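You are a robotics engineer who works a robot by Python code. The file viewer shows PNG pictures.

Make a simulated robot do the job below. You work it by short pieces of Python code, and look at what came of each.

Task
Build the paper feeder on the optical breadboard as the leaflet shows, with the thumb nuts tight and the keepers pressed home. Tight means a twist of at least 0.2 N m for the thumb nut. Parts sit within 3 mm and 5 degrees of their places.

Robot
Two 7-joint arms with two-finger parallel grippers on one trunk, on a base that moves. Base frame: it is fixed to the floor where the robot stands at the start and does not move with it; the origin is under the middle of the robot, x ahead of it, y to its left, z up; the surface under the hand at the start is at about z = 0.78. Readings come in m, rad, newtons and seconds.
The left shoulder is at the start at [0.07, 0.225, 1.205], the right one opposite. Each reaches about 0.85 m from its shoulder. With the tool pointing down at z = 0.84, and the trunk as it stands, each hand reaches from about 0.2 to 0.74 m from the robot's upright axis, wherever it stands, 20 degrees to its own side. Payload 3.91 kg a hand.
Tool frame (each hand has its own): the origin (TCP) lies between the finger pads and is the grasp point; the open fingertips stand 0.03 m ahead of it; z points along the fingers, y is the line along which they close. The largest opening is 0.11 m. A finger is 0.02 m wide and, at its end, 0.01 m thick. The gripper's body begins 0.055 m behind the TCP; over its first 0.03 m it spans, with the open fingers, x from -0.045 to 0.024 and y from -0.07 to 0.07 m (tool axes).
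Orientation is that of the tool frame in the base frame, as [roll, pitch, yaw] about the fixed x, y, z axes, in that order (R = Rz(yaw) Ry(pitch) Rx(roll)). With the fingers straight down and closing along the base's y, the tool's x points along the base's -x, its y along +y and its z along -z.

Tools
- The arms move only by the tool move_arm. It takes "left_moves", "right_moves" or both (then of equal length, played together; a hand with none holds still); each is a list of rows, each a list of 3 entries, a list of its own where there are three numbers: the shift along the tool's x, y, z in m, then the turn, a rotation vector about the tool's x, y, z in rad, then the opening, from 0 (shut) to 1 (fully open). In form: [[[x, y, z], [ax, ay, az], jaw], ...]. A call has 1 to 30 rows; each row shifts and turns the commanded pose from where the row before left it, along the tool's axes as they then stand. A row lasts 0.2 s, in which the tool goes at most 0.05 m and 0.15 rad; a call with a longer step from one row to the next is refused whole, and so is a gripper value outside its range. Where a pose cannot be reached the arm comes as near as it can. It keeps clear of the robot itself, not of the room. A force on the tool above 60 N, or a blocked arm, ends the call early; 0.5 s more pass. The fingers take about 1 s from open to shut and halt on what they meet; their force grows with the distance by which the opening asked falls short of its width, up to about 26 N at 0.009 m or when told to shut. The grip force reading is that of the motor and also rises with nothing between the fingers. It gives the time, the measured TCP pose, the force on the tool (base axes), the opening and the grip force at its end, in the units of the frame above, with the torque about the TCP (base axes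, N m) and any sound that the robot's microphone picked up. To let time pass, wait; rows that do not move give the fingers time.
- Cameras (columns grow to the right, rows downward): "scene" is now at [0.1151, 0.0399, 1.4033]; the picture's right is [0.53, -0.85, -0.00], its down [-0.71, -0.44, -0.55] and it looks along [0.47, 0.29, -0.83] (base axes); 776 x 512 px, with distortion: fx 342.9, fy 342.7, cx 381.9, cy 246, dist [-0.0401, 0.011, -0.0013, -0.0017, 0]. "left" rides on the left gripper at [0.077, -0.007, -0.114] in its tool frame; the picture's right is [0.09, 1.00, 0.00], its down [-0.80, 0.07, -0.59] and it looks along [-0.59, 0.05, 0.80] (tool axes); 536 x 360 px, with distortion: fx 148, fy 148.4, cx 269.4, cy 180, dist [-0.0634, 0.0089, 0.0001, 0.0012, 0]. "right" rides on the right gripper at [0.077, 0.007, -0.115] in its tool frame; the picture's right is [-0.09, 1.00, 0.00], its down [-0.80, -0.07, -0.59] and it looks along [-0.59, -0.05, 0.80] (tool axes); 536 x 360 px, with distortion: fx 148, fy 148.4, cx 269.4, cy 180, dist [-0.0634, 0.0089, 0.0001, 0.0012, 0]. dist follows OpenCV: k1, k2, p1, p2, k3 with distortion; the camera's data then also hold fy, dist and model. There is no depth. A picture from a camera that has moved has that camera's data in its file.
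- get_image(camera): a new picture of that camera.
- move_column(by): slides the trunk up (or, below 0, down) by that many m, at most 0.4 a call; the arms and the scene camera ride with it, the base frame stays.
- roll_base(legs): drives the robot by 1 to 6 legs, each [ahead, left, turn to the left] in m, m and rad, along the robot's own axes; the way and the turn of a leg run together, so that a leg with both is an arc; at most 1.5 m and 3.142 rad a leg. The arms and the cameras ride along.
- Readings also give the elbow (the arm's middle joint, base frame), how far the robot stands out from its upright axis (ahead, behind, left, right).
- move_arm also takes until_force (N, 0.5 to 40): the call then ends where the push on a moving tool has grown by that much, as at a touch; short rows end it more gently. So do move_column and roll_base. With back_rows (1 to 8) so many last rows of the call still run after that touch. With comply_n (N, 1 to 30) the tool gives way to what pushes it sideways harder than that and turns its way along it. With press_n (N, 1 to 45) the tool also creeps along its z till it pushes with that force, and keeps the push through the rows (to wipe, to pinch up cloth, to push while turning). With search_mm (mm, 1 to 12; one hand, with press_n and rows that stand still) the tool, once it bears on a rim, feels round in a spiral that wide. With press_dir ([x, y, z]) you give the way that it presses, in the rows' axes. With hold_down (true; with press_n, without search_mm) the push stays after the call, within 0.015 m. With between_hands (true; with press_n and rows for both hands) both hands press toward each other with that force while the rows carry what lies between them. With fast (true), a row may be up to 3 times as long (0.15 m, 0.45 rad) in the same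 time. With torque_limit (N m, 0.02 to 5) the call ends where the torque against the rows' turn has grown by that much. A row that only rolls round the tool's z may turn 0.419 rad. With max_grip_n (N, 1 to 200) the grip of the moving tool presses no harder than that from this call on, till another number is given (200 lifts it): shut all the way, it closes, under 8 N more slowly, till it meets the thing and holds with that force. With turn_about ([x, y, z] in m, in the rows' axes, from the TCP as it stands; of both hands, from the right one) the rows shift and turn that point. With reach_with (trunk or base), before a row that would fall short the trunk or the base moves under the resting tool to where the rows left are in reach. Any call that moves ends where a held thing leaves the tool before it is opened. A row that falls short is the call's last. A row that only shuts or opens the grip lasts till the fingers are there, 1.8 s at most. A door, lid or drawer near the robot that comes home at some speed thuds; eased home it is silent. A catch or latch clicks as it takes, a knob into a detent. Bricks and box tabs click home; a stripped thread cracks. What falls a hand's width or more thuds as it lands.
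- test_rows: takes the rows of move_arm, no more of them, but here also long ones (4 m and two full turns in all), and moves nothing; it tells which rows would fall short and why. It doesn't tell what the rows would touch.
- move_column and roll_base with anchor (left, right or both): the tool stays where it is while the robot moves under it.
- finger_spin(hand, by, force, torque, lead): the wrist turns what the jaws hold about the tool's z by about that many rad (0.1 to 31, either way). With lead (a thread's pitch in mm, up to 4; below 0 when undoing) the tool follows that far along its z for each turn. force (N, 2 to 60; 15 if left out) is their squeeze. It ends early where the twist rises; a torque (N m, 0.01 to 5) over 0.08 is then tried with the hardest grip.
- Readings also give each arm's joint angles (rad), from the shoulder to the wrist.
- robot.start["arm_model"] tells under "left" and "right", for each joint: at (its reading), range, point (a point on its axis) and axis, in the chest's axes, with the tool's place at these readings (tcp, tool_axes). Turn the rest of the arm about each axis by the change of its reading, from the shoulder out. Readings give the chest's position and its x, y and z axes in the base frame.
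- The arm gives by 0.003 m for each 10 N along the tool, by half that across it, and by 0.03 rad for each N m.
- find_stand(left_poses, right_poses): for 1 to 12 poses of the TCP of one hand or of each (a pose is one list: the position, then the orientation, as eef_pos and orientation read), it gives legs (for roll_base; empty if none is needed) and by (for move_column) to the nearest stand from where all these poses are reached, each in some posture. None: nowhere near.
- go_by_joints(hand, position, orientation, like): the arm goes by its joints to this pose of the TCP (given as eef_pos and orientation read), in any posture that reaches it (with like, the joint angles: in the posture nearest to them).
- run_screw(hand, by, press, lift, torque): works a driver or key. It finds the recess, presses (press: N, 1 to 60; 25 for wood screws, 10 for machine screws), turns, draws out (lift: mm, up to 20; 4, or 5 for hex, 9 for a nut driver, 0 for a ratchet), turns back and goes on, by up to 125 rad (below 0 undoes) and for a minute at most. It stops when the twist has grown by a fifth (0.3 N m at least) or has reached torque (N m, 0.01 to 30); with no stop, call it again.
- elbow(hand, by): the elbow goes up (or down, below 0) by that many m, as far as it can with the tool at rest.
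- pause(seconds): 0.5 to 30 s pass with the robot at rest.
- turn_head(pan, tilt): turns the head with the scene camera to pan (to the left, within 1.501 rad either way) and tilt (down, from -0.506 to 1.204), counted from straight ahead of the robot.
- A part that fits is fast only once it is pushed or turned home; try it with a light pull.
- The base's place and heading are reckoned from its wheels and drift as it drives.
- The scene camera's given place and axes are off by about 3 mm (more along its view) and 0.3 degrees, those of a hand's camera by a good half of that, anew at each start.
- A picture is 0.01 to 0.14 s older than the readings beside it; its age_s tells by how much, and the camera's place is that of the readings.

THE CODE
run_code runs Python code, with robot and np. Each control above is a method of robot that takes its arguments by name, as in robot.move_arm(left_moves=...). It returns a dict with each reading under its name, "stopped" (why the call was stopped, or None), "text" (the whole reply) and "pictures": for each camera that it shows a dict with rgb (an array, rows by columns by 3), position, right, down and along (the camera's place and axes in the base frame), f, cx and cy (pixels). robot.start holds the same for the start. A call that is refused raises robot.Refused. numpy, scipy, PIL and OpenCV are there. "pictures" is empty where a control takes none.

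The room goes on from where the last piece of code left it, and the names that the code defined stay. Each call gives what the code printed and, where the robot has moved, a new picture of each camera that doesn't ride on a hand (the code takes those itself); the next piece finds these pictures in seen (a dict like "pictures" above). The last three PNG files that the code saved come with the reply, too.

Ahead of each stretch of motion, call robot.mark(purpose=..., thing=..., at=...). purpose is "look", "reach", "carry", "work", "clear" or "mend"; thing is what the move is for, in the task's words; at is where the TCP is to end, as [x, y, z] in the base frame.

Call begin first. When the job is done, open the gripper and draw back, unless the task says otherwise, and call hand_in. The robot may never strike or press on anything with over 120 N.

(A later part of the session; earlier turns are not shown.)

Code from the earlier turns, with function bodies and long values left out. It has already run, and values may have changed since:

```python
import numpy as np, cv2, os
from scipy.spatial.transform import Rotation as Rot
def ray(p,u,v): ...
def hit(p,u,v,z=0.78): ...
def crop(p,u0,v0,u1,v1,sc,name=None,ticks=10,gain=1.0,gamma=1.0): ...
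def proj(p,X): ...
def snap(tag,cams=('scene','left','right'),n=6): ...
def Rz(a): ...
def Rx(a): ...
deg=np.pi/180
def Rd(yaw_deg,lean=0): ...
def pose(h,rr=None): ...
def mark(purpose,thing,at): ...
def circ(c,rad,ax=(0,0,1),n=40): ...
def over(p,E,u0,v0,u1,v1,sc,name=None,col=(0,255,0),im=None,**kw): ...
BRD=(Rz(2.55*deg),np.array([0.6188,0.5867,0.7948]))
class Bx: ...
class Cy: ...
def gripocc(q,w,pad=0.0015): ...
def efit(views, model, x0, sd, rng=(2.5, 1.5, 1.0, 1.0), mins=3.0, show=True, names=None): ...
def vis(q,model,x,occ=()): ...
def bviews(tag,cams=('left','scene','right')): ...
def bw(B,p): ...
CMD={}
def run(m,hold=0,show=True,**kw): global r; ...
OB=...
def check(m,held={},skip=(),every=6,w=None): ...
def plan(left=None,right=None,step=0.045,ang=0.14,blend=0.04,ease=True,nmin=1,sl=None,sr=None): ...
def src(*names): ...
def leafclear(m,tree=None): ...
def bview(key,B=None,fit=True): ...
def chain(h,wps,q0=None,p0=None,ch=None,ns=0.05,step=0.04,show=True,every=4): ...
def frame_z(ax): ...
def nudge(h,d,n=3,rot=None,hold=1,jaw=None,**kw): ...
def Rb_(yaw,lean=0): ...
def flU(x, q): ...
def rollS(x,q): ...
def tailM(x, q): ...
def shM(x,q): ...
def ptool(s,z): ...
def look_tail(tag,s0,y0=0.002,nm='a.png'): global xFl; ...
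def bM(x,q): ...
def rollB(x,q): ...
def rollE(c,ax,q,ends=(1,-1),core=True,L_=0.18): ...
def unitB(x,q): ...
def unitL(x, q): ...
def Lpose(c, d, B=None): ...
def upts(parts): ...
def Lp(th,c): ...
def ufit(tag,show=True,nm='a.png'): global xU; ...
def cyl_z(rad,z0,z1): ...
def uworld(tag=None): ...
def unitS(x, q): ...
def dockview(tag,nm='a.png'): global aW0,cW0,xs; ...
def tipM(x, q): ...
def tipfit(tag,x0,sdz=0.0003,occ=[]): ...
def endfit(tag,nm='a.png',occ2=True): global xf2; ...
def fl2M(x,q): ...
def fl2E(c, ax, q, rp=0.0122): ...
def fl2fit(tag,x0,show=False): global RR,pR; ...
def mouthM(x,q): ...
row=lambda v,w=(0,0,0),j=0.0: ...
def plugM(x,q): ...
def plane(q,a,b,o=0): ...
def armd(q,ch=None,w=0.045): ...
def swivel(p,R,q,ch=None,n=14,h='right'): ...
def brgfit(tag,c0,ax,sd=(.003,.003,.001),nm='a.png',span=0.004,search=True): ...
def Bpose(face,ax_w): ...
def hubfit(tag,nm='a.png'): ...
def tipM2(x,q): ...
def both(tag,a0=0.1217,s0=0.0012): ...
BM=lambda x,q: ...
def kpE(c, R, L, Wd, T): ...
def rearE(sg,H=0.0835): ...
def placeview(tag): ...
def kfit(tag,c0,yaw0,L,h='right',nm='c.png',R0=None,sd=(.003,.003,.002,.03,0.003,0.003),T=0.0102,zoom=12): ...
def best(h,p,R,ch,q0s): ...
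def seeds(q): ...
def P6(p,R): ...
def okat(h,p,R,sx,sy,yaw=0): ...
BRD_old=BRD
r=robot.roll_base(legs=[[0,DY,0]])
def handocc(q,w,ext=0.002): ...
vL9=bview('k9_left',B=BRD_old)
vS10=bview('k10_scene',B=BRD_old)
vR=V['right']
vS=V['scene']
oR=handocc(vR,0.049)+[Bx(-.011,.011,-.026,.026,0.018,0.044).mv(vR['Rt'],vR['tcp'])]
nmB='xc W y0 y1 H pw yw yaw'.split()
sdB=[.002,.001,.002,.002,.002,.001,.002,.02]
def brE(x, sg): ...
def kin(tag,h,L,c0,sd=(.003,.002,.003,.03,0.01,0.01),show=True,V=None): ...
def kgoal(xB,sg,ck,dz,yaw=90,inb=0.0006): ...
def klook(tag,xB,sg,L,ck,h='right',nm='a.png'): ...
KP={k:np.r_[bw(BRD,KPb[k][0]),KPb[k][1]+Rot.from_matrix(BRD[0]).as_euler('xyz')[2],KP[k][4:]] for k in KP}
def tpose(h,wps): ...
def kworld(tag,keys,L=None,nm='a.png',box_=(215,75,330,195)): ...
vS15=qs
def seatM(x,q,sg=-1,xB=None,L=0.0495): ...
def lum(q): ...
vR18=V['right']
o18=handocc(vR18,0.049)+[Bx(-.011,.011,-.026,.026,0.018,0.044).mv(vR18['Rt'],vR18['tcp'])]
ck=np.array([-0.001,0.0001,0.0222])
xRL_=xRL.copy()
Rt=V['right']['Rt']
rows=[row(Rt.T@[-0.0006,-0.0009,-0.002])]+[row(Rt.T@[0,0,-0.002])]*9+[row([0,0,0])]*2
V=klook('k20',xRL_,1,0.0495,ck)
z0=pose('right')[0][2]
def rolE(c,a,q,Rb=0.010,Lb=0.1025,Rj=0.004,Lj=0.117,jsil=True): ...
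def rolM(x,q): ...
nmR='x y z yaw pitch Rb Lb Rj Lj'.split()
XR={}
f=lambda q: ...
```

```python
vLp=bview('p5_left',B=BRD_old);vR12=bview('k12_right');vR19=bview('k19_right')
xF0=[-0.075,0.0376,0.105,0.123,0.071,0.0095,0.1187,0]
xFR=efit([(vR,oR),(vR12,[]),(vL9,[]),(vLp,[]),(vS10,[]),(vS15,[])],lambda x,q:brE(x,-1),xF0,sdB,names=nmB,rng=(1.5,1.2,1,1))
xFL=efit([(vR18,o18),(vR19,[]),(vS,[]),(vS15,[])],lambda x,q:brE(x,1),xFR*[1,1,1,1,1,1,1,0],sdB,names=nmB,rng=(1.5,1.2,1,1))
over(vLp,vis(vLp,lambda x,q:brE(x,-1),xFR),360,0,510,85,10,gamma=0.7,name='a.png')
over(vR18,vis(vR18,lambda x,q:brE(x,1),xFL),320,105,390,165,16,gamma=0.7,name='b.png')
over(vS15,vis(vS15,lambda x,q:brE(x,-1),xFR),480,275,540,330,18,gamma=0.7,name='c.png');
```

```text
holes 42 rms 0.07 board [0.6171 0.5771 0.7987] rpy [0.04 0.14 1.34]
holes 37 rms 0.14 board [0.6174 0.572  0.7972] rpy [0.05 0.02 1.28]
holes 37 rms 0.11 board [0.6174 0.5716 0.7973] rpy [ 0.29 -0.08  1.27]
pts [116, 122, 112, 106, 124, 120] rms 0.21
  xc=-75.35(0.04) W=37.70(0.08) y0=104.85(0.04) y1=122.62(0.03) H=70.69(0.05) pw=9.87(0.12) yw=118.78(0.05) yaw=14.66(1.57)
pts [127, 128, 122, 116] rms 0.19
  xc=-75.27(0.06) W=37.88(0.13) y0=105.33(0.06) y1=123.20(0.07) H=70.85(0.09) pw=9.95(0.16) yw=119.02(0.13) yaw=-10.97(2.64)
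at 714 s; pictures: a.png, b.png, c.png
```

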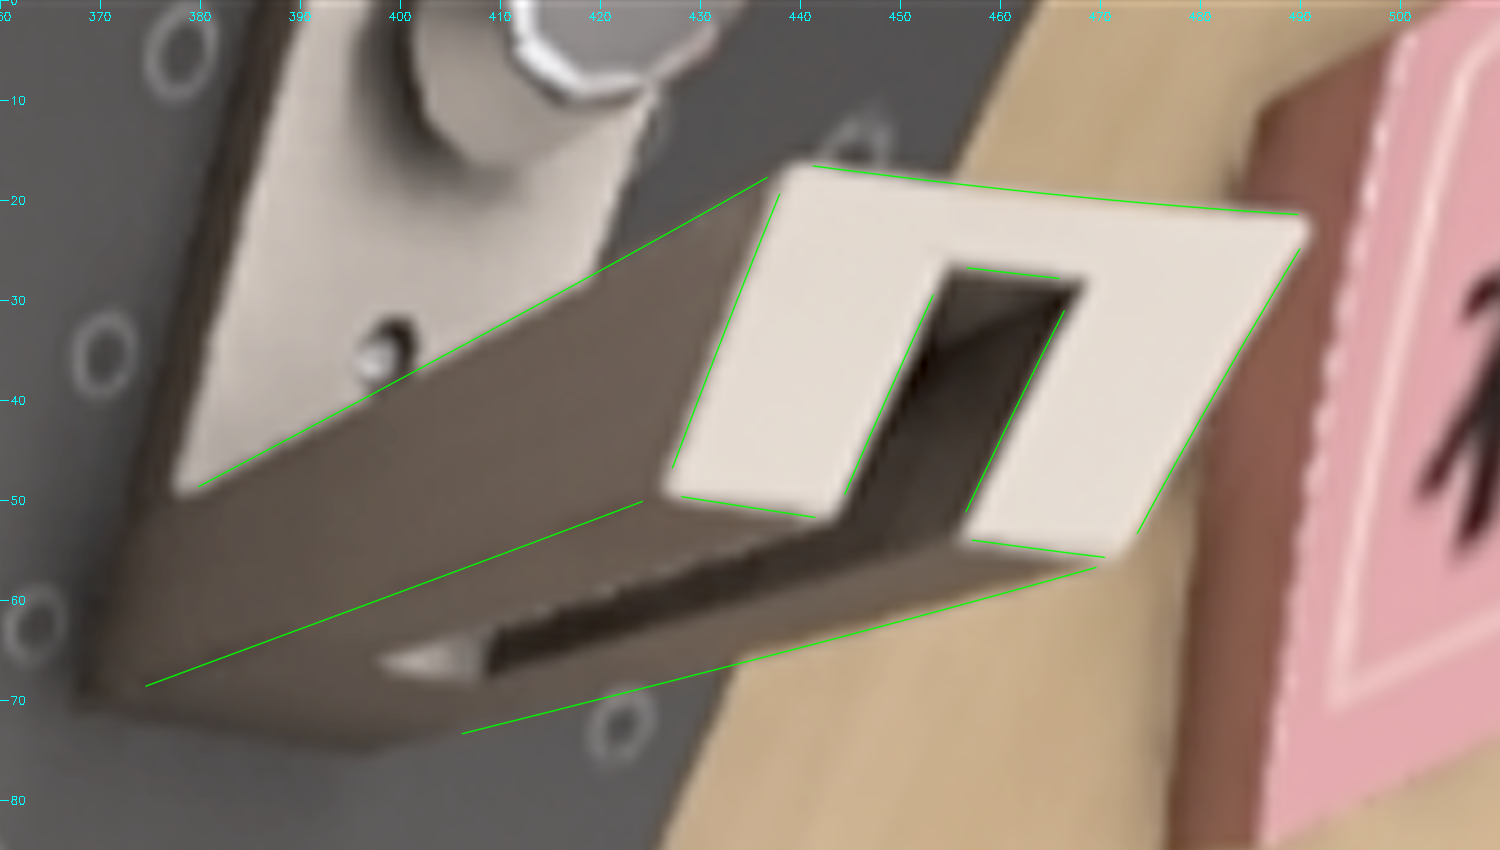

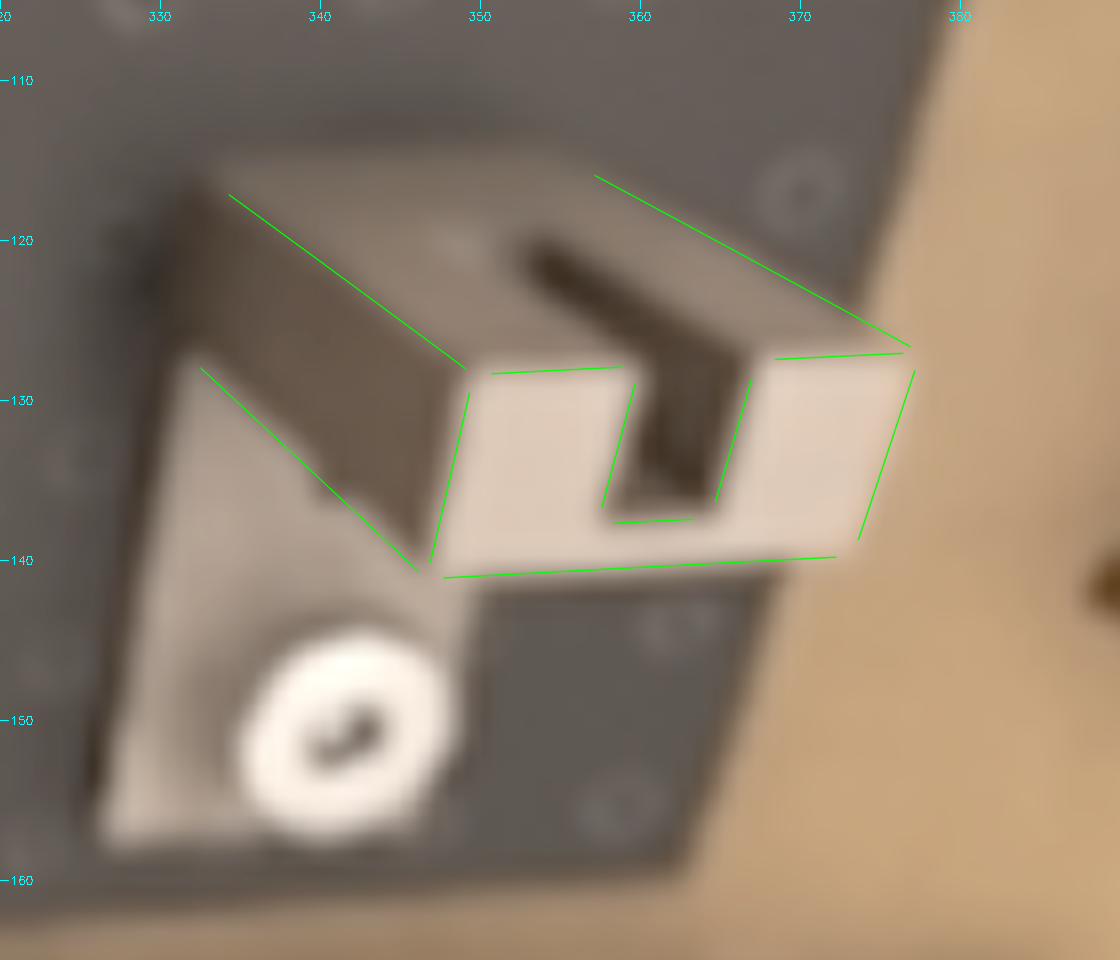

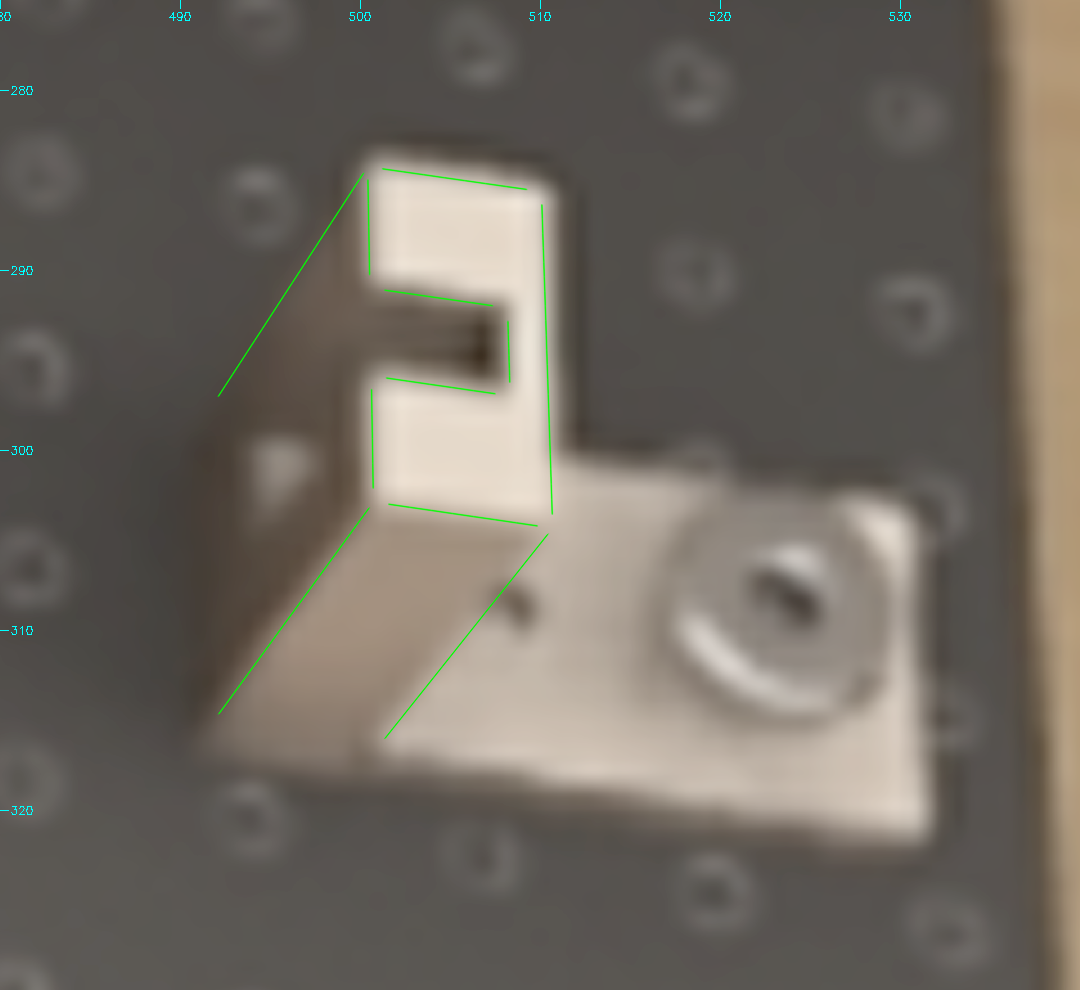

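```python
def hity(q,u,v,y):
    d=ray(q,u,v);o=q['position'];return o+d*(y-o[1])/d[1]
print(hity(vLp,398,66,-0.1049),hity(vLp,408,67.5,-0.1049),hity(vS15,495,302.5,-0.1049))
print('stretcher',[np.round(hit(vS15,u,v,-0.014),4) for u,v in[(400,373.5),(400,379)]])
OB['kRL']=[Bx(0.025,0.075,0.105,0.123,0.083,0.0945)]
Fy=frame_z(np.array([0,1.,0]))
for k in XR: OB[k]=[Cy(0.0103,-0.1024,0.1024,Fy,XR[k][:3]),Cy(0.004,-0.117,0.117,Fy,XR[k][:3])]
print([(o.lo,o.hi,o.t) for o in OB['rack']])
LEAN=12;cU=np.array([0,0,0.019])
def Lrol(c,dz=0,yaw=0,lean=LEAN):
    R=Rz(yaw)@Rd(90,lean);return np.array(c)+[0,0,dz]-R@cU,R
pC,RC_=CMD['right'];kk=KP['b1'];tK=kk[:3]+[0,0,0.022+0.025]
pw,Rw=Lrol(XR['white'][:3],0.045);pw0,_=Lrol(XR['white'][:3]);pL,RL=pose('left')
m=plan(right=[(pC+[0,0,0.052],RC_,0.6),(bw(BRD,[0.0,-0.05,0.165]),Rd(80),0.55),(bw(BRD,[-0.07,-0.3,0.14]),Rd(50),0.5),(tK+[0.02,0.06,0.025],Rd(8),0.46),(tK,Rd(kk[3]/deg),0.45)],
       left=[(bw(BRD,pw+[0.02,0.08,0.05]),Rb_(90,9),0.36),(bw(BRD,pw),BRD[0]@Rw,0.33)],blend=0.035)
check(m);leafclear({'right_moves':m['right_moves']})
tpose('left',[(bw(BRD,pw),BRD[0]@Rw,0.33),(bw(BRD,pw0),BRD[0]@Rw,0.33),(bw(BRD,pw0+[0,0,0.1]),BRD[0]@Rw,0.33),(bw(BRD,Lrol([-0.0753,0,0.1])[0]),BRD[0]@Rw,0.33),(bw(BRD,Lrol([-0.0753,0,0.03])[0]),BRD[0]@Rw,0.33)]);
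q_,w_=chain('left',[(bw(BRD,pw),BRD[0]@Rw,0.33),(bw(BRD,pw0),BRD[0]@Rw,0.33),(bw(BRD,pw0+[0,0,0.1]),BRD[0]@Rw,0.33),(bw(BRD,Lrol([-0.0753,0,0.1])[0]),BRD[0]@Rw,0.33),(bw(BRD,Lrol([-0.0753,0,0.03])[0]),BRD[0]@Rw,0.33)],every=2);print(w_)
```

```text
[-0.0694 -0.1049  0.0305] [-0.0798 -0.1049  0.0312] [-0.0775 -0.1049  0.0338]
stretcher [array([-0.2283,  0.0538, -0.014 ]), array([-0.238 ,  0.0523, -0.014 ])]
[(array([-0.335 , -0.065 , -0.0165]), array([-0.185,  0.178,  0.013]), array([0., 0., 0.]))]
21 rows: every row is in reach
 clearance left {'fing-rack': (22, 20)}
 clearance right {'fing-kRL': (4, 0), 'fing-roll': (8, 0), 'fing-RL': (15, 0), 'fing-plank': (19, 20)}
   5 [0.434 0.832 0.942] [ 2.01  0.95 -2.25  2.4  -1.24 -0.07 -1.76] e 0.000 elbow [0.37 1.07 1.32]
   11 [0.39  0.74  0.924] [ 1.84  0.45 -2.1   2.4  -1.24 -0.08 -1.24] e 0.000 elbow [0.47 0.95 1.31]
   17 [0.359 0.651 0.886] [ 1.68  0.   -2.04  2.16 -1.28 -0.06 -1.  ] e 0.000 elbow [0.49 0.82 1.27]
   20 [0.352 0.619 0.866] [ 1.62 -0.13 -2.05  2.03 -1.29 -0.05 -0.98] e 0.000 elbow [0.49 0.78 1.25]
   5 [0.609 0.495 0.96 ] [ 1.81  0.49 -1.98  1.69 -1.25  0.18  1.41] e 0.000 elbow [0.46 0.26 1.31]
   11 [0.543 0.247 0.931] [ 1.89  1.24 -2.14  1.88 -1.28  0.02  1.36] e 0.000 elbow [0.3  0.11 1.28]
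   17 [0.461 0.006 0.881] [ 1.88  1.6  -2.22  1.39 -1.23  0.06  1.17] e 0.000 elbow [0.2  0.09 1.24]
   20 [ 0.433 -0.079  0.85 ] [ 1.75  1.49 -2.35  1.04 -1.04  0.31  1.16] e 0.000 elbow [0.23 0.09 1.24]
right {'body': (np.float64(0.06), 20), 'cam': (np.float64(0.095), 20), 'fing': (np.float64(0.084), 20), 'arm': (np.float64(0.062), 20)}
17 rows: left hand would fall short: row 14, 15 (row 14: the arm would meet the other arm; short by 0.031 m and 0.0 rad; another posture of the arm reaches the last pose; with reach_with the robot looks for a place from which the rows are in reach)
   1 [0.449 0.852 0.938] [ 2.    1.04 -2.25  2.35 -1.25 -0.07 -1.9 ] e 0.000 elbow [0.35 1.09 1.3 ]
   3 [0.423 0.787 0.918] [ 1.87  0.71 -2.19  2.37 -1.21 -0.13 -1.55] e 0.000 elbow [0.43 1.02 1.31]
   5 [0.397 0.723 0.897] [ 1.78  0.35 -2.14  2.3  -1.19 -0.12 -1.25] e 0.000 elbow [0.48 0.92 1.3 ]
   7 [0.372 0.658 0.876] [ 1.74  0.   -2.12  2.15 -1.17 -0.06 -1.04] e 0.000 elbow [0.49 0.82 1.29]
   9 [0.356 0.62  0.829] [ 1.61 -0.19 -2.18  1.96 -1.16 -0.08 -1.02] e 0.000 elbow [0.49 0.76 1.25]
   11 [0.361 0.618 0.901] [ 1.8  -0.14 -2.03  2.1  -1.2   0.09 -0.95] e 0.000 elbow [0.48 0.78 1.31]
   13 [0.424 0.6   0.918] [ 1.91 -0.13 -2.07  1.94 -1.15  0.23 -1.13] e 0.000 elbow [0.48 0.78 1.34]
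   15 [0.494 0.58  0.917] [ 1.91 -0.18 -2.13  1.68 -1.13  0.32 -1.33] e 0.000 elbow [0.47 0.77 1.34]
   17 [0.543 0.566 0.883] [ 1.8  -0.26 -2.22  1.41 -1.12  0.34 -1.48] e 0.000 elbow [0.48 0.74 1.3 ]
   18 [0.543 0.566 0.847] [ 1.69 -0.28 -2.25  1.34 -1.11  0.29 -1.51] e 0.000 elbow [0.48 0.74 1.27]
(np.float64(1.1614474693871685e-15), np.float64(0.12504008892244506))
at 714 s; pictures: scene
```

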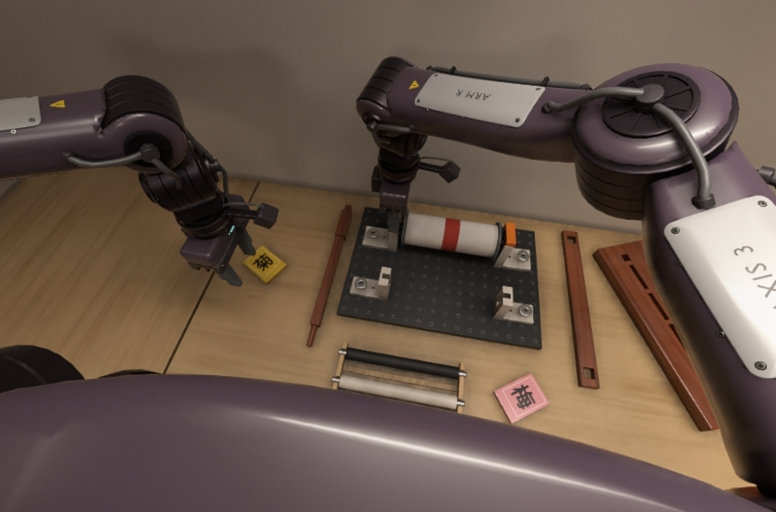

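```python
m=plan(right=[(pC+[0,0,0.05],RC_,0.6),(bw(BRD,[-0.10,0.08,0.16]),Rb_(90,5),0.45),(bw(BRD,pw+[0.012,0,0.035]),Rb_(90,11),0.35),(bw(BRD,pw),BRD[0]@Rw,0.33)],blend=0.035)
check(m,every=3)
tpose('right',[(pC+[0,0,0.05],RC_,0.6),(bw(BRD,pw+[0,0,0.08]),BRD[0]@Rw,0.33),(bw(BRD,pw0),BRD[0]@Rw,0.33),(bw(BRD,pw0+[0,0,0.1]),BRD[0]@Rw,0.33),(bw(BRD,Lrol([-0.0753,0,0.1])[0]),BRD[0]@Rw,0.33),(bw(BRD,Lrol([-0.0753,0,0.03])[0]),BRD[0]@Rw,0.33)]);
q_,w_=chain('right',[(pC+[0,0,0.05],RC_,0.6),(bw(BRD,pw+[0,0,0.08]),BRD[0]@Rw,0.33),(bw(BRD,pw0),BRD[0]@Rw,0.33),(bw(BRD,pw0+[0,0,0.1]),BRD[0]@Rw,0.33),(bw(BRD,Lrol([-0.0753,0,0.1])[0]),BRD[0]@Rw,0.33),(bw(BRD,Lrol([-0.0753,0,0.03])[0]),BRD[0]@Rw,0.33)],every=3);print(w_)
```

```text
10 rows: every row is in reach
 clearance right {'fing-kRL': (5, 0), 'fing-roll': (9, 0), 'fing-RL': (15, 0), 'fing-rack': (22, 9)}
   2 [0.592 0.667 0.963] [ 1.76  0.03 -1.9   1.44 -1.23  0.24  1.39] e 0.000 elbow [0.49 0.4  1.3 ]
   5 [0.464 0.639 0.939] [ 1.69  0.25 -1.85  1.99 -1.17 -0.02  1.71] e 0.000 elbow [0.49 0.33 1.28]
   8 [0.359 0.62  0.881] [ 1.52  0.28 -1.99  2.25 -1.05 -0.37  1.84] e 0.000 elbow [0.49 0.32 1.23]
   9 [0.353 0.62  0.864] [ 1.48  0.27 -2.03  2.22 -1.   -0.42  1.8 ] e 0.000 elbow [0.49 0.32 1.21]
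19 rows: every row is in reach
   2 [0.597 0.671 0.96 ] [ 1.82 -0.01 -1.99  1.41 -1.15  0.32  1.42] e 0.000 elbow [0.49 0.41 1.32]
   5 [0.491 0.648 0.953] [ 1.88  0.16 -1.99  1.92 -1.01  0.15  1.72] e 0.000 elbow [0.48 0.36 1.33]
   8 [0.384 0.626 0.945] [ 1.86  0.23 -1.98  2.29 -0.96 -0.08  1.97] e 0.000 elbow [0.48 0.33 1.33]
   11 [0.356 0.62  0.85 ] [ 1.58  0.19 -2.16  2.19 -0.86 -0.38  1.82] e 0.000 elbow [0.49 0.35 1.24]
   14 [0.389 0.61  0.918] [ 1.72  0.33 -2.    2.28 -0.99 -0.19  1.84] e 0.000 elbow [0.48 0.31 1.29]
   17 [0.494 0.58  0.917] [ 1.75  0.48 -2.03  2.04 -0.96 -0.01  1.5 ] e 0.000 elbow [0.47 0.26 1.29]
   20 [0.543 0.566 0.847] [ 1.55  0.47 -2.04  1.77 -0.9  -0.04  1.25] e 0.000 elbow [0.47 0.27 1.24]
(np.float64(5.97806587494385e-16), np.float64(0.17783946517817303))
at 714 s; pictures: scene
```

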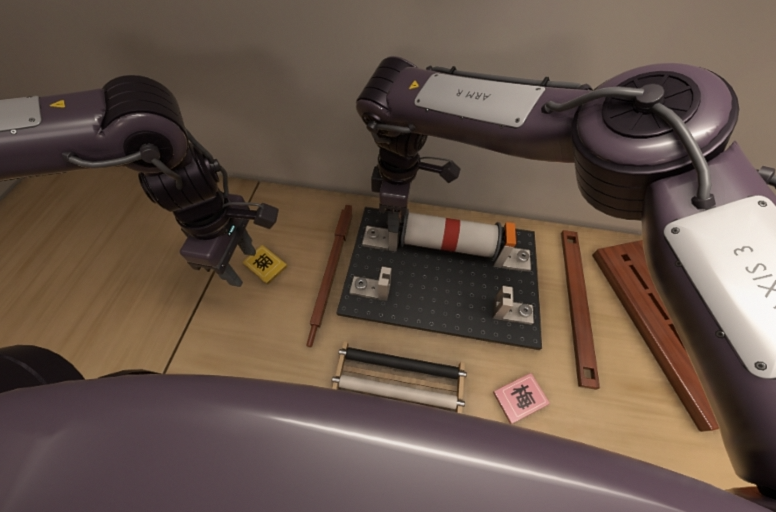

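```python
mark('clear','orange keeper',pC+[0,0,0.04]);run({'right_moves':[row([0,0,0],j=0.6)]},show=False)
m=plan(right=[(pC+[0,0,0.05],RC_,0.6),(bw(BRD,[-0.10,0.08,0.16]),Rb_(90,5),0.45),(bw(BRD,pw+[0.012,0,0.035]),Rb_(90,11),0.35),(bw(BRD,pw),BRD[0]@Rw,0.33)],blend=0.03,step=0.04)
print(np.round([a[0] for a in m['right_moves'][:3]],3))
mark('reach','white roller',bw(BRD,pw));run(m,hold=1)
snap('w1',('right','scene'));V=bviews('w1',('right','scene'));q=V['right'];print(q['tcp'],pw)
def rfit(V,k,x0=None,h='right',use=('right',),sd=(.003,.003,.0006,.02,.002),show=True):
    q=V[h];oc=gripocc(q,r[h+'_grip_width'],0.002);x0=XR[k] if x0 is None else x0
    x=efit([(V[c],handocc(q,r[h+'_grip_width']) if c=='scene' else oc) for c in use],rolM,x0,list(sd)+[0,0,0,0],names=nmR,rng=(2.5,1.5,1,1))
    print(k,'in tool',np.round(q['Rt'].T@(x[:3]-q['tcp'])*1000,1),'axis in tool',q['Rt'].T@Rz(x[3])@Rx(x[4])@[0,-1,0])
    if show: over(q,vis(q,lambda x,q:rolE(x[:3],Rz(x[3])@Rx(x[4])@[0,1,0],q,*x[5:9]),x,oc),190,0,350,210,5,gamma=0.8,name='a.png',ticks=20)
    return x
x=rfit(V,'white')
qs=V['scene'];u,v=proj(qs,np.array([0.05,0.114,0.08]))[0];crop(qs,u-35,v-25,u+35,v+35,14,gamma=0.8,name='c.png');
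```

```text
[[ 0.     0.    -0.02 ]
 [ 0.003  0.015 -0.029]
 [ 0.008  0.036  0.001]]
  meas-cmd right [-0.6 -0.5  0.4] [0.03 0.09 0.04]
t 718.8 stopped None
  right [0.3558 0.6191 0.8645] rpy* [  0.09 -12.03  91.19] F [-0.7, -0.3, -0.7] M [0.03, -0.02, -0.02] w 0.0358 gf 0.0 q [ 1.51  0.26 -2.04  2.23 -1.   -0.39  1.82]
  > right joints allow a turn about the tool's z of: [1.222, -4.712]
holes 44 rms 0.26 board [0.6184 0.5737 0.7976] rpy [ 0.37 -0.19  1.18]
holes 37 rms 0.21 board [0.6181 0.5706 0.7981] rpy [ 0.06 -0.01  1.19]
[-0.2612  0.0535  0.0665] [-0.2606  0.0533  0.066 ]
pts [141] rms 0.29
  x=-261.21(0.05) y=56.97(0.04) z=3.91(0.46) yaw=0.55(0.79) pitch=0.06(1.88)
white in tool [ 9.3 -0.2 62. ] axis in tool [ 0.9793  0.0027 -0.2026]
at 719 s; pictures: scene, a.png, c.png
```

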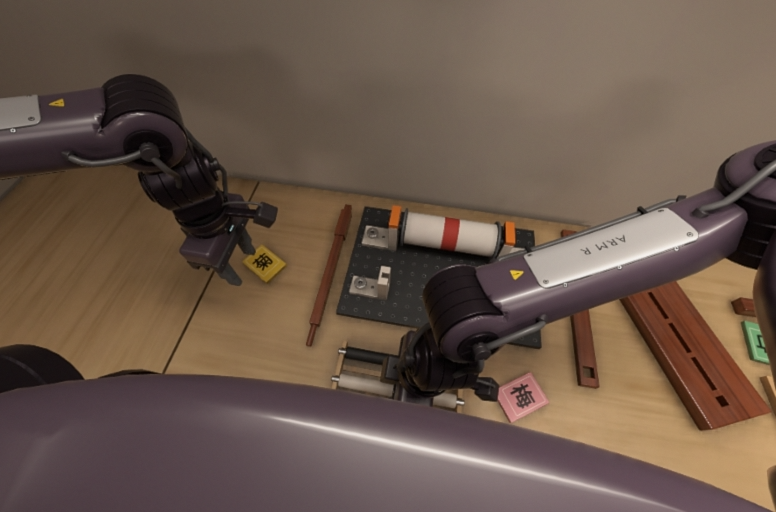

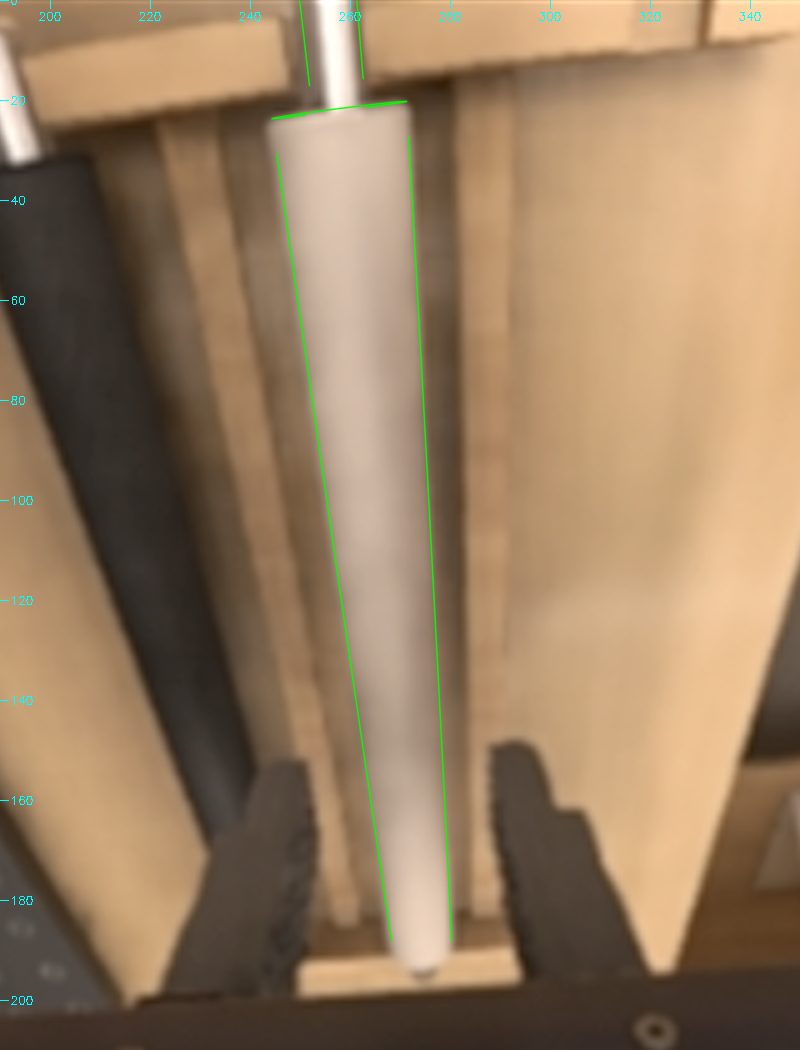

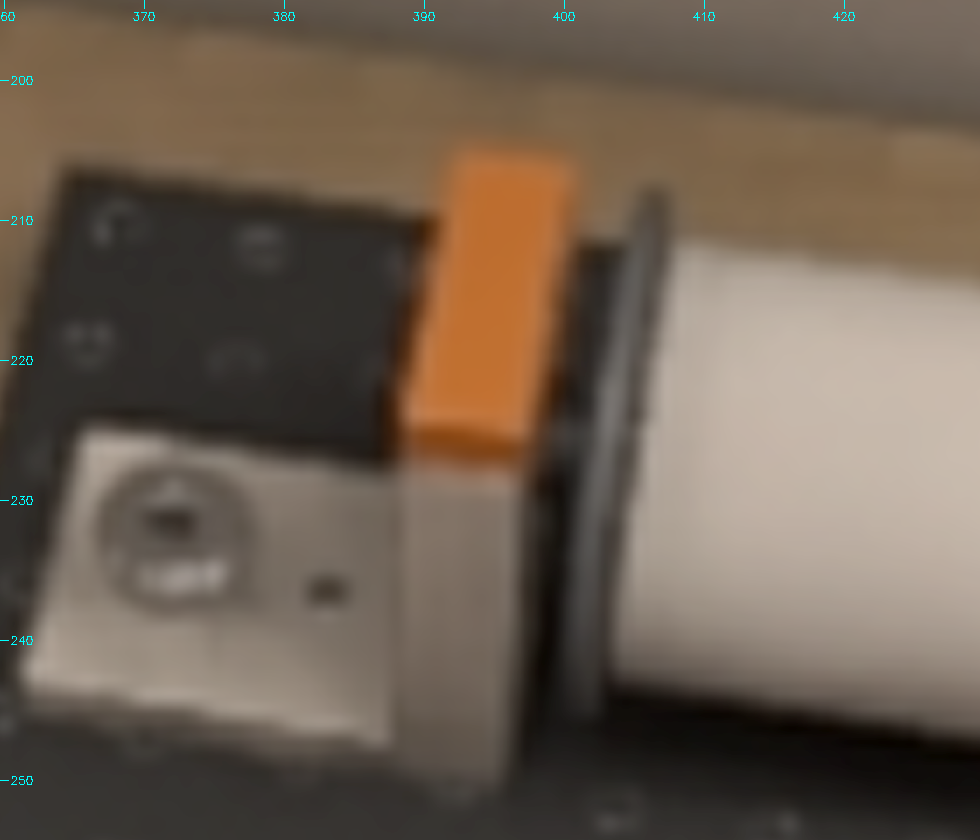

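```python
cU=np.array([0,0,0.0215]);cw=np.array([x[0],0.0572,0.0022])
pg,Rg=Lrol(cw,yaw=x[3]);print(pg,q['tcp'])
m=plan(right=[(pg,Rg,0.31)],sr=q,step=0.012)
mark('reach','white roller',bw(BRD,pg));run(m,hold=1,until_force=4)
if not r['stopped']:
    run({'right_moves':[row([0,0,0],j=0.0),row([0,0,0],j=0.0)]})
snap('w2',('right','scene'));V=bviews('w2',('right','scene'));print(V['right']['tcp']);x=rfit(V,'white')
```

```text
[-0.2612  0.0527  0.0232] [-0.2612  0.0535  0.0665]
  meas-cmd right [-1.  -1.1 -1.4] [ 0.06  0.15 -0.19]
t 720.9 stopped None
  right [0.3556 0.6179 0.8194] rpy* [ -0.09 -12.38  90.85] F [-0.8, 0.0, -0.1] M [-0.01, -0.04, 0.03] w 0.0338 gf 0.0 q [ 1.41  0.26 -2.12  2.13 -0.89 -0.48  1.7 ]
  > right joints allow a turn about the tool's z of: [1.571, -5.061]
  meas-cmd right [-1.2 -1.5 -0.9] [ 0.13 -0.24 -0.22]
t 722.1 stopped None
  right [0.3554 0.6175 0.8199] rpy* [ -0.49 -12.43  90.91] F [0.0, -0.3, 0.5] M [0.05, -0.01, 0.0] w 0.021 gf 25.9 q [ 1.41  0.26 -2.12  2.13 -0.9  -0.48  1.7 ]
  > right joints allow a turn about the tool's z of: [1.571, -5.061]
holes 33 rms 0.29 board [0.6175 0.5731 0.7968] rpy [ 0.25 -0.02  1.09]
holes 43 rms 0.12 board [0.6183 0.5707 0.7979] rpy [ 0.05 -0.09  1.18]
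[-0.2605  0.0515  0.0218]
pts [80] rms 0.34
  x=-260.39(0.12) y=56.70(0.03) z=5.60(0.39) yaw=-4.53(1.64) pitch=1.31(1.74)
white in tool [-1.6  0.  16.9] axis in tool [ 0.9777  0.0014 -0.2099]
at 722 s; pictures: scene, a.png
```

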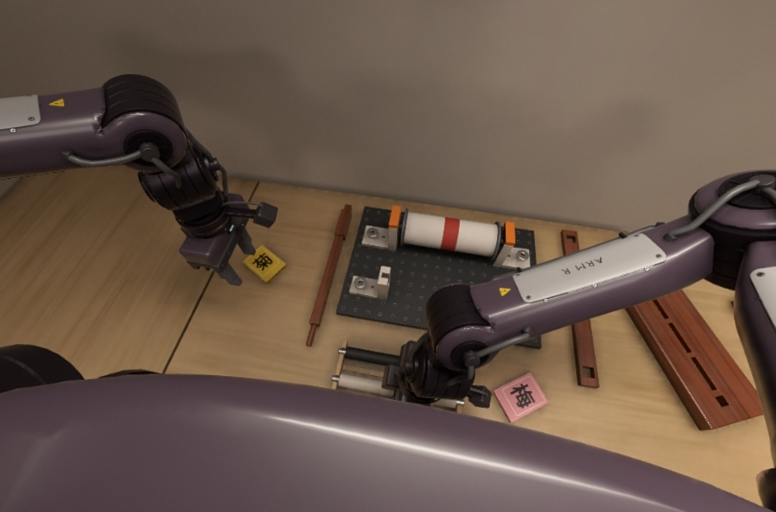

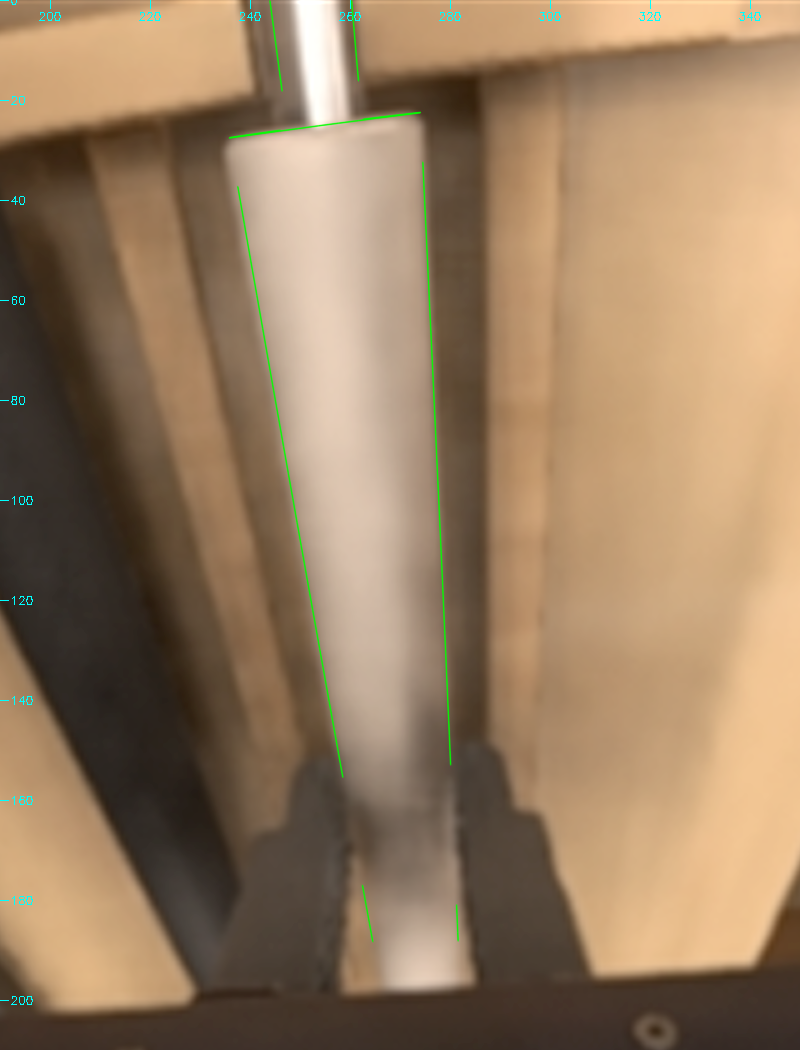

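```python
q=V['right'];x0=XR['white'].copy();x0[5]=0.011;x0[2]=0.002
x=efit([(q,gripocc(q,0.021,0.002))],rolM,x0,[.003,.003,0,.02,0,.001,0,0,0],names=nmR,rng=(2,1.5,1,1))
cUw=q['Rt'].T@(x[:3]-q['tcp']);aUw=q['Rt'].T@Rz(x[3])@[0,1,0];print(cUw,aUw);Rbw=x[5]
def rgoal(c,cU_,aU_,ax=(0,1,0),lean=12):
    R=Rd(90,lean);a=R@aU_;ax=np.array(ax,float);ax/=np.linalg.norm(ax);w=np.cross(a,ax);R=Rot.from_rotvec(w/np.linalg.norm(w)*np.arcsin(np.linalg.norm(w))).as_matrix()@R
    return np.array(c)-R@cU_,R
SL=np.array([-0.0753,0.0002,0.0])
def held_rol(cU_,aU_):
    F=frame_z(aU_);t=np.linspace(0,2*np.pi,12,endpoint=False);return np.vstack([cU_+s*aU_+rad*(np.cos(t)[:,None]*F[:,0]+np.sin(t)[:,None]*F[:,1]) for s,rad in[(s,0.011) for s in np.linspace(-.1024,.1024,9)]+[(s,0.004) for s in(-.117,-.11,.11,.117)]])
def carry_rol(q,cU_,aU_,zh=0.090):
    pg,Rg=rgoal(SL+[0,0,zh],cU_,aU_);p0=q['tcp']
    return plan(right=[(p0+[0,0,0.045],q['Rt'],0),(pg+[-0.055,0.008,0.012],Rg,0),(pg,Rg,0)],sr=q,blend=0.02,step=0.03),pg
m,pg=carry_rol(q,cUw,aUw);OBw=OB.pop('white');check(m,held={'right':held_rol(cUw,aUw)},skip=('rack',),every=30);print(np.round([a[0] for a in m['right_moves'][:3]],3))
```

```text
pts [81] rms 0.19
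  x=-260.36(0.09) y=56.72(0.03) yaw=0.01(1.30) Rb=10.81(0.03)
[-0.0009 -0.      0.0204] [-0.9775  0.0031  0.2111]
10 rows: every row is in reach
 clearance right {'held-FL': (8, 9), 'held-FR': (8, 9), 'fing-table': (15, 0), 'held-table': (16, 0)}
   9 [0.54  0.562 0.909] [ 1.69  0.52 -1.99  1.9  -0.99  0.04  1.34] e 0.000 elbow [0.46 0.25 1.27]
[[-0.003 -0.    -0.015]
 [-0.004 -0.005 -0.027]
 [ 0.005 -0.022 -0.015]]
at 722 s; pictures: scene
```

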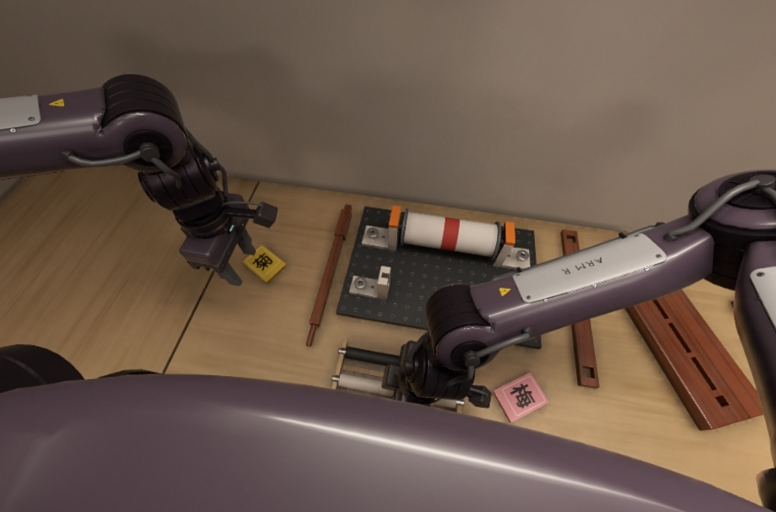

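```python
m,pg=carry_rol(q,cUw,aUw,0.092);m['right_moves']=[row(np.array(m['right_moves'][0][0])*0.35),row(np.array(m['right_moves'][0][0])*0.65,m['right_moves'][0][1])]+m['right_moves'][1:]
mark('carry','white roller',bw(BRD,pg));run(m,hold=1)
def rlook(tag,cU_,aU_,Rb=0.0108,nmA='a.png',nmB_='b.png'):
    snap(tag,('right','scene'));V=bviews(tag,('right','scene'));q=V['right'];qs=V['scene'];w=r['right_grip_width']
    c=q['tcp']+q['Rt']@cU_;a=q['Rt']@aU_;x0=np.r_[c,np.arctan2(-a[0],a[1]),np.arcsin(a[2]),Rb,0.1024,0.004,0.117]
    print('by hand pose: centre',np.round(c*1000,1),'L end',np.round((c+a*0.112)*1000,1),'R end',np.round((c-a*0.112)*1000,1))
    oc=gripocc(q,w,0.002);ob=brE(xFR,-1)[1]+brE(xFL,1)[1];hs=handocc(q,w,0.004)+[Cy(0.05,-0.5,-0.1,q['Rt'],q['tcp']),Bx(0,0.11,-.02,.03,-.16,-.09).mv(q['Rt'],q['tcp'])]
    x=efit([(q,oc+ob),(qs,hs+ob)],rolM,x0,[.002,.002,.002,.01,.01,0,0,0,0],names=nmR,rng=(1.5,1.2,1,1));c=x[:3];a=Rz(x[3])@Rx(x[4])@[0,1,0]
    print('by fit:       centre',np.round(c*1000,1),'L end',np.round((c+a*0.112)*1000,1),'R end',np.round((c-a*0.112)*1000,1))
    M=lambda x,q:rolE(x[:3],Rz(x[3])@Rx(x[4])@[0,1,0],q,*x[5:9])
    over(q,vis(q,M,x,oc+ob)+vis(q,lambda x,q:brE(x,-1),xFR,M(x,q)[1]),205,0,315,75,12,gamma=0.8,name=nmA)
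    u,v=proj(qs,c+a*0.112)[0];over(qs,vis(qs,M,x,hs+ob)+vis(qs,lambda x,q:brE(x,1),xFL,M(x,qs)[1]),u-20,v-20,u+45,v+30,18,gamma=0.8,name=nmB_)
    return V,c,a
V,c,a=rlook('w3',cUw,aUw)
```

```text
meas-cmd right [-0.3 -0.6 -1.4] [-0.04 -0.11 -0.21]
t 724.7 stopped None
  right [0.5429 0.5656 0.9087] rpy* [  0.09 -12.26  90.79] F [-0.5, 0.3, -1.8] M [-0.03, 0.01, 0.0] w 0.021 gf 26.2 q [ 1.7   0.52 -1.98  1.9  -1.    0.04  1.35]
  > right joints allow a turn about the tool's z of: [1.745, -4.538]
holes 28 rms 0.10 board [0.6178 0.5719 0.7977] rpy [ 0.16 -0.14  1.29]
holes 48 rms 0.12 board [0.6182 0.5705 0.7982] rpy [ 0.   -0.22  1.17]
by hand pose: centre [-74.6   1.2  90.1] L end [-74.6 113.2  89.8] R end [ -74.7 -110.8   90.5]
pts [81, 89] rms 0.26
  x=-74.66(0.08) y=1.17(0.03) z=90.94(0.25) yaw=0.35(1.14) pitch=-10.23(2.72)
by fit:       centre [-74.7   1.2  90.9] L end [-74.7 113.2  89.8] R end [ -74.6 -110.8   92.1]
at 725 s; pictures: scene, a.png, b.png
```

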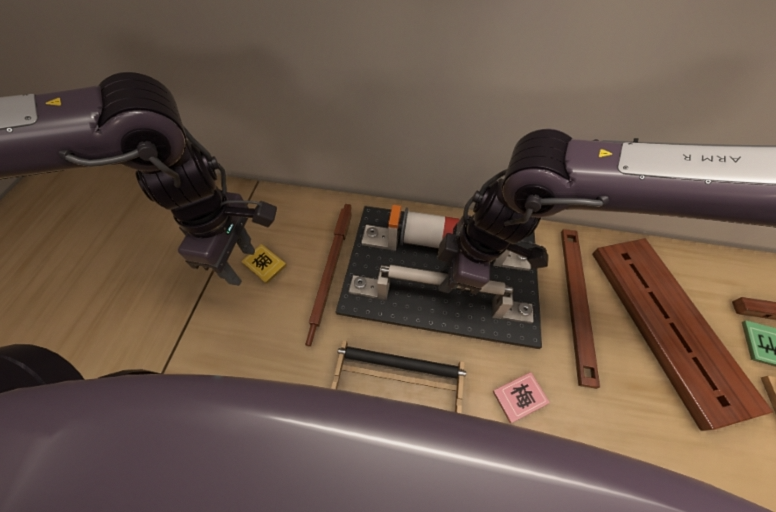

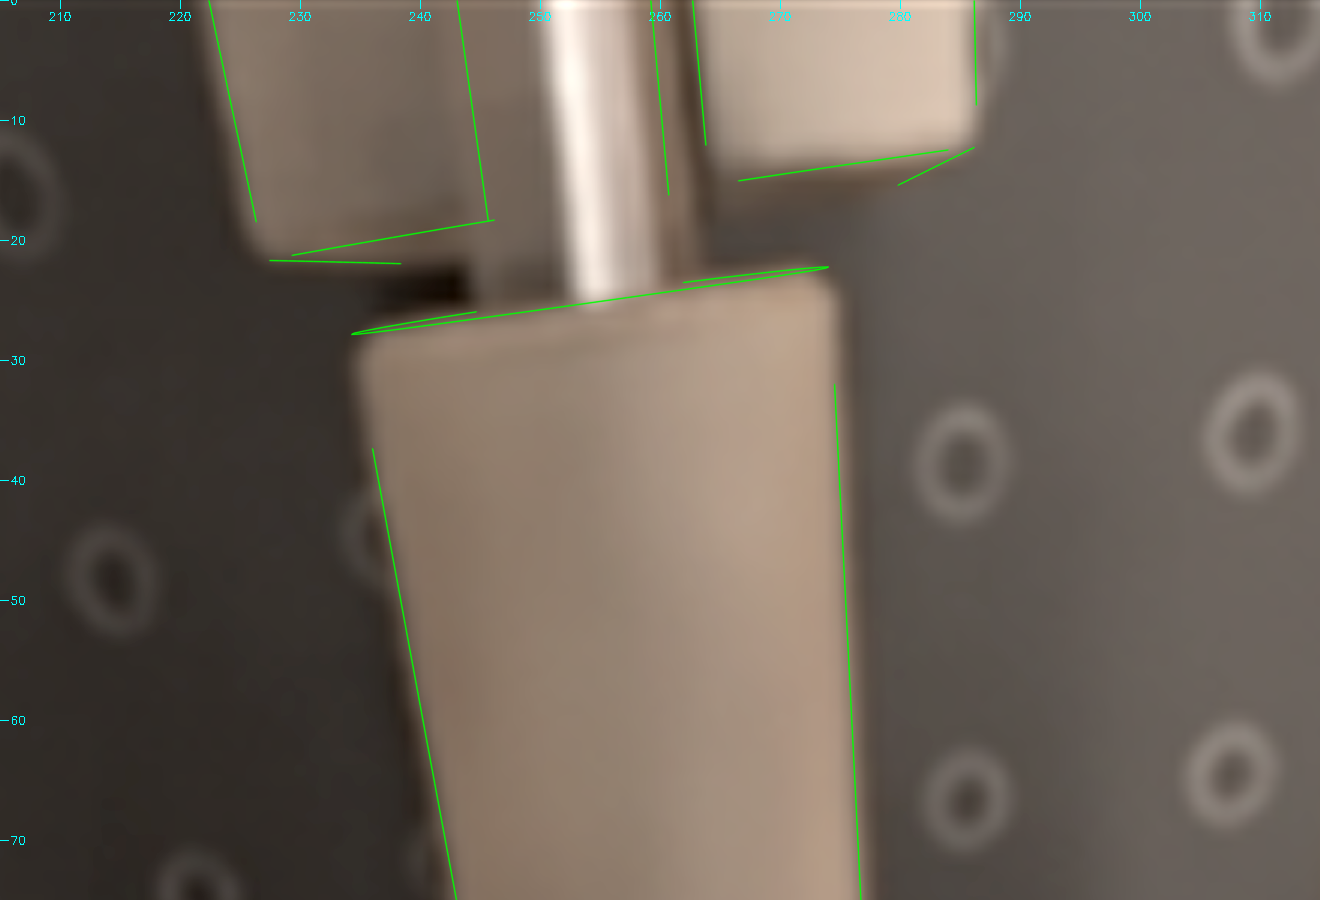

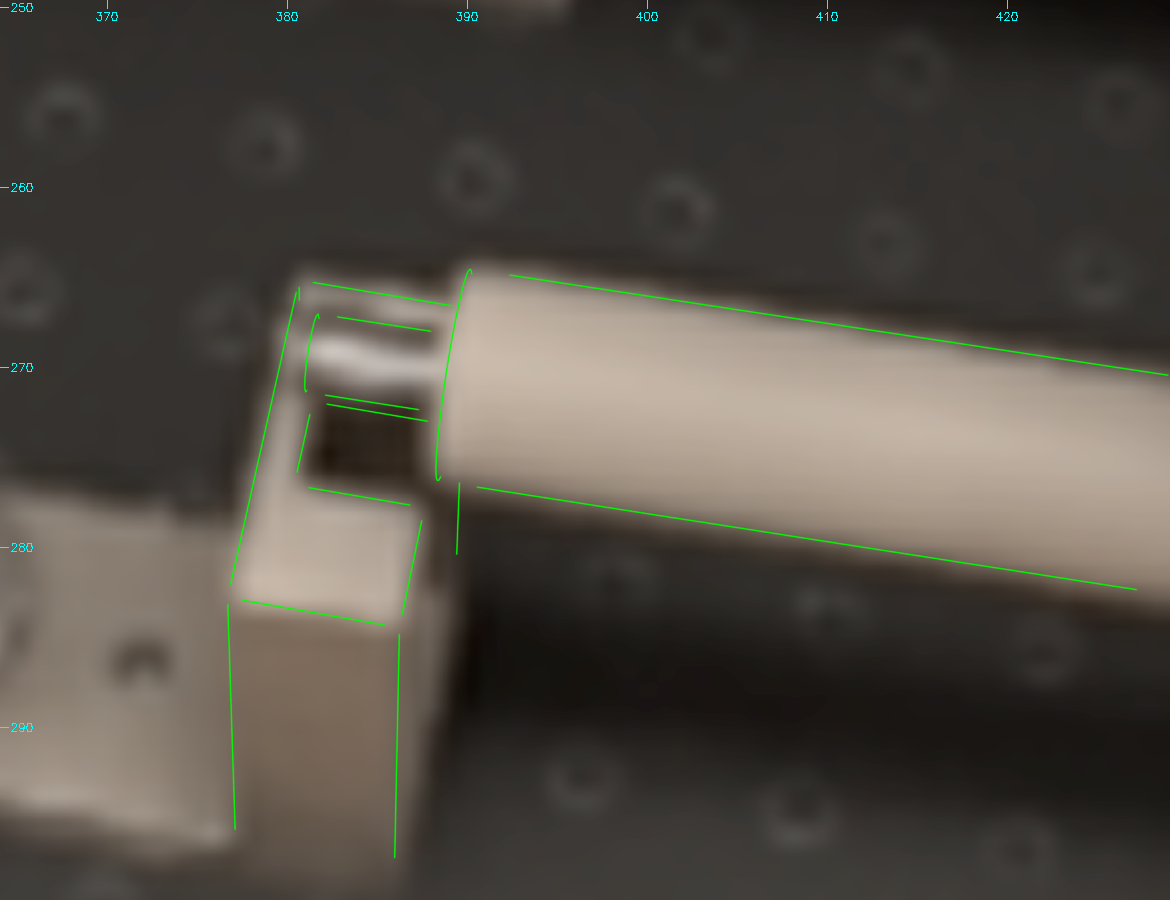

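```python
Rt=V['right']['Rt'];d=np.array([SL[0]-c[0],SL[1]-c[1],0.078-0.0903])
run({'right_moves':[row(Rt.T@[d[0],d[1],d[2]*0.4]),row(Rt.T@[0,0,d[2]*0.4]),row(Rt.T@[0,0,d[2]*0.2])]},hold=1,until_force=3)
V,c,a=rlook('w4',cUw,aUw)
crop(V['right'],225,0,290,40,20,gamma=0.7,name='c.png');
```

```text
meas-cmd right [ 1.2 -1.  -0.7] [-0.04 -0.11 -0.21]
t 725.7 stopped None
  right [0.5438 0.5643 0.8971] rpy* [  0.09 -12.26  90.79] F [-0.6, 0.2, -2.3] M [0.0, 0.01, 0.01] w 0.021 gf 25.5 q [ 1.67  0.51 -2.    1.88 -0.98  0.02  1.33]
  > right joints allow a turn about the tool's z of: [1.745, -4.538]
holes 28 rms 0.11 board [0.6172 0.5717 0.7989] rpy [ 0.26 -0.27  1.07]
holes 46 rms 0.09 board [0.6181 0.5707 0.7981] rpy [ 0.07 -0.13  1.18]
by hand pose: centre [-74.5   0.1  78.6] L end [-74.4 112.1  78.3] R end [ -74.6 -111.9   78.9]
pts [79, 81] rms 0.28
  x=-74.56(0.08) y=0.02(0.04) z=79.18(0.25) yaw=-0.42(1.15) pitch=-18.96(2.89)
by fit:       centre [-74.6   0.   79.2] L end [-74.5 112.   77.1] R end [ -74.6 -112.    81.3]
at 726 s; pictures: scene, a.png, b.png, c.png
```

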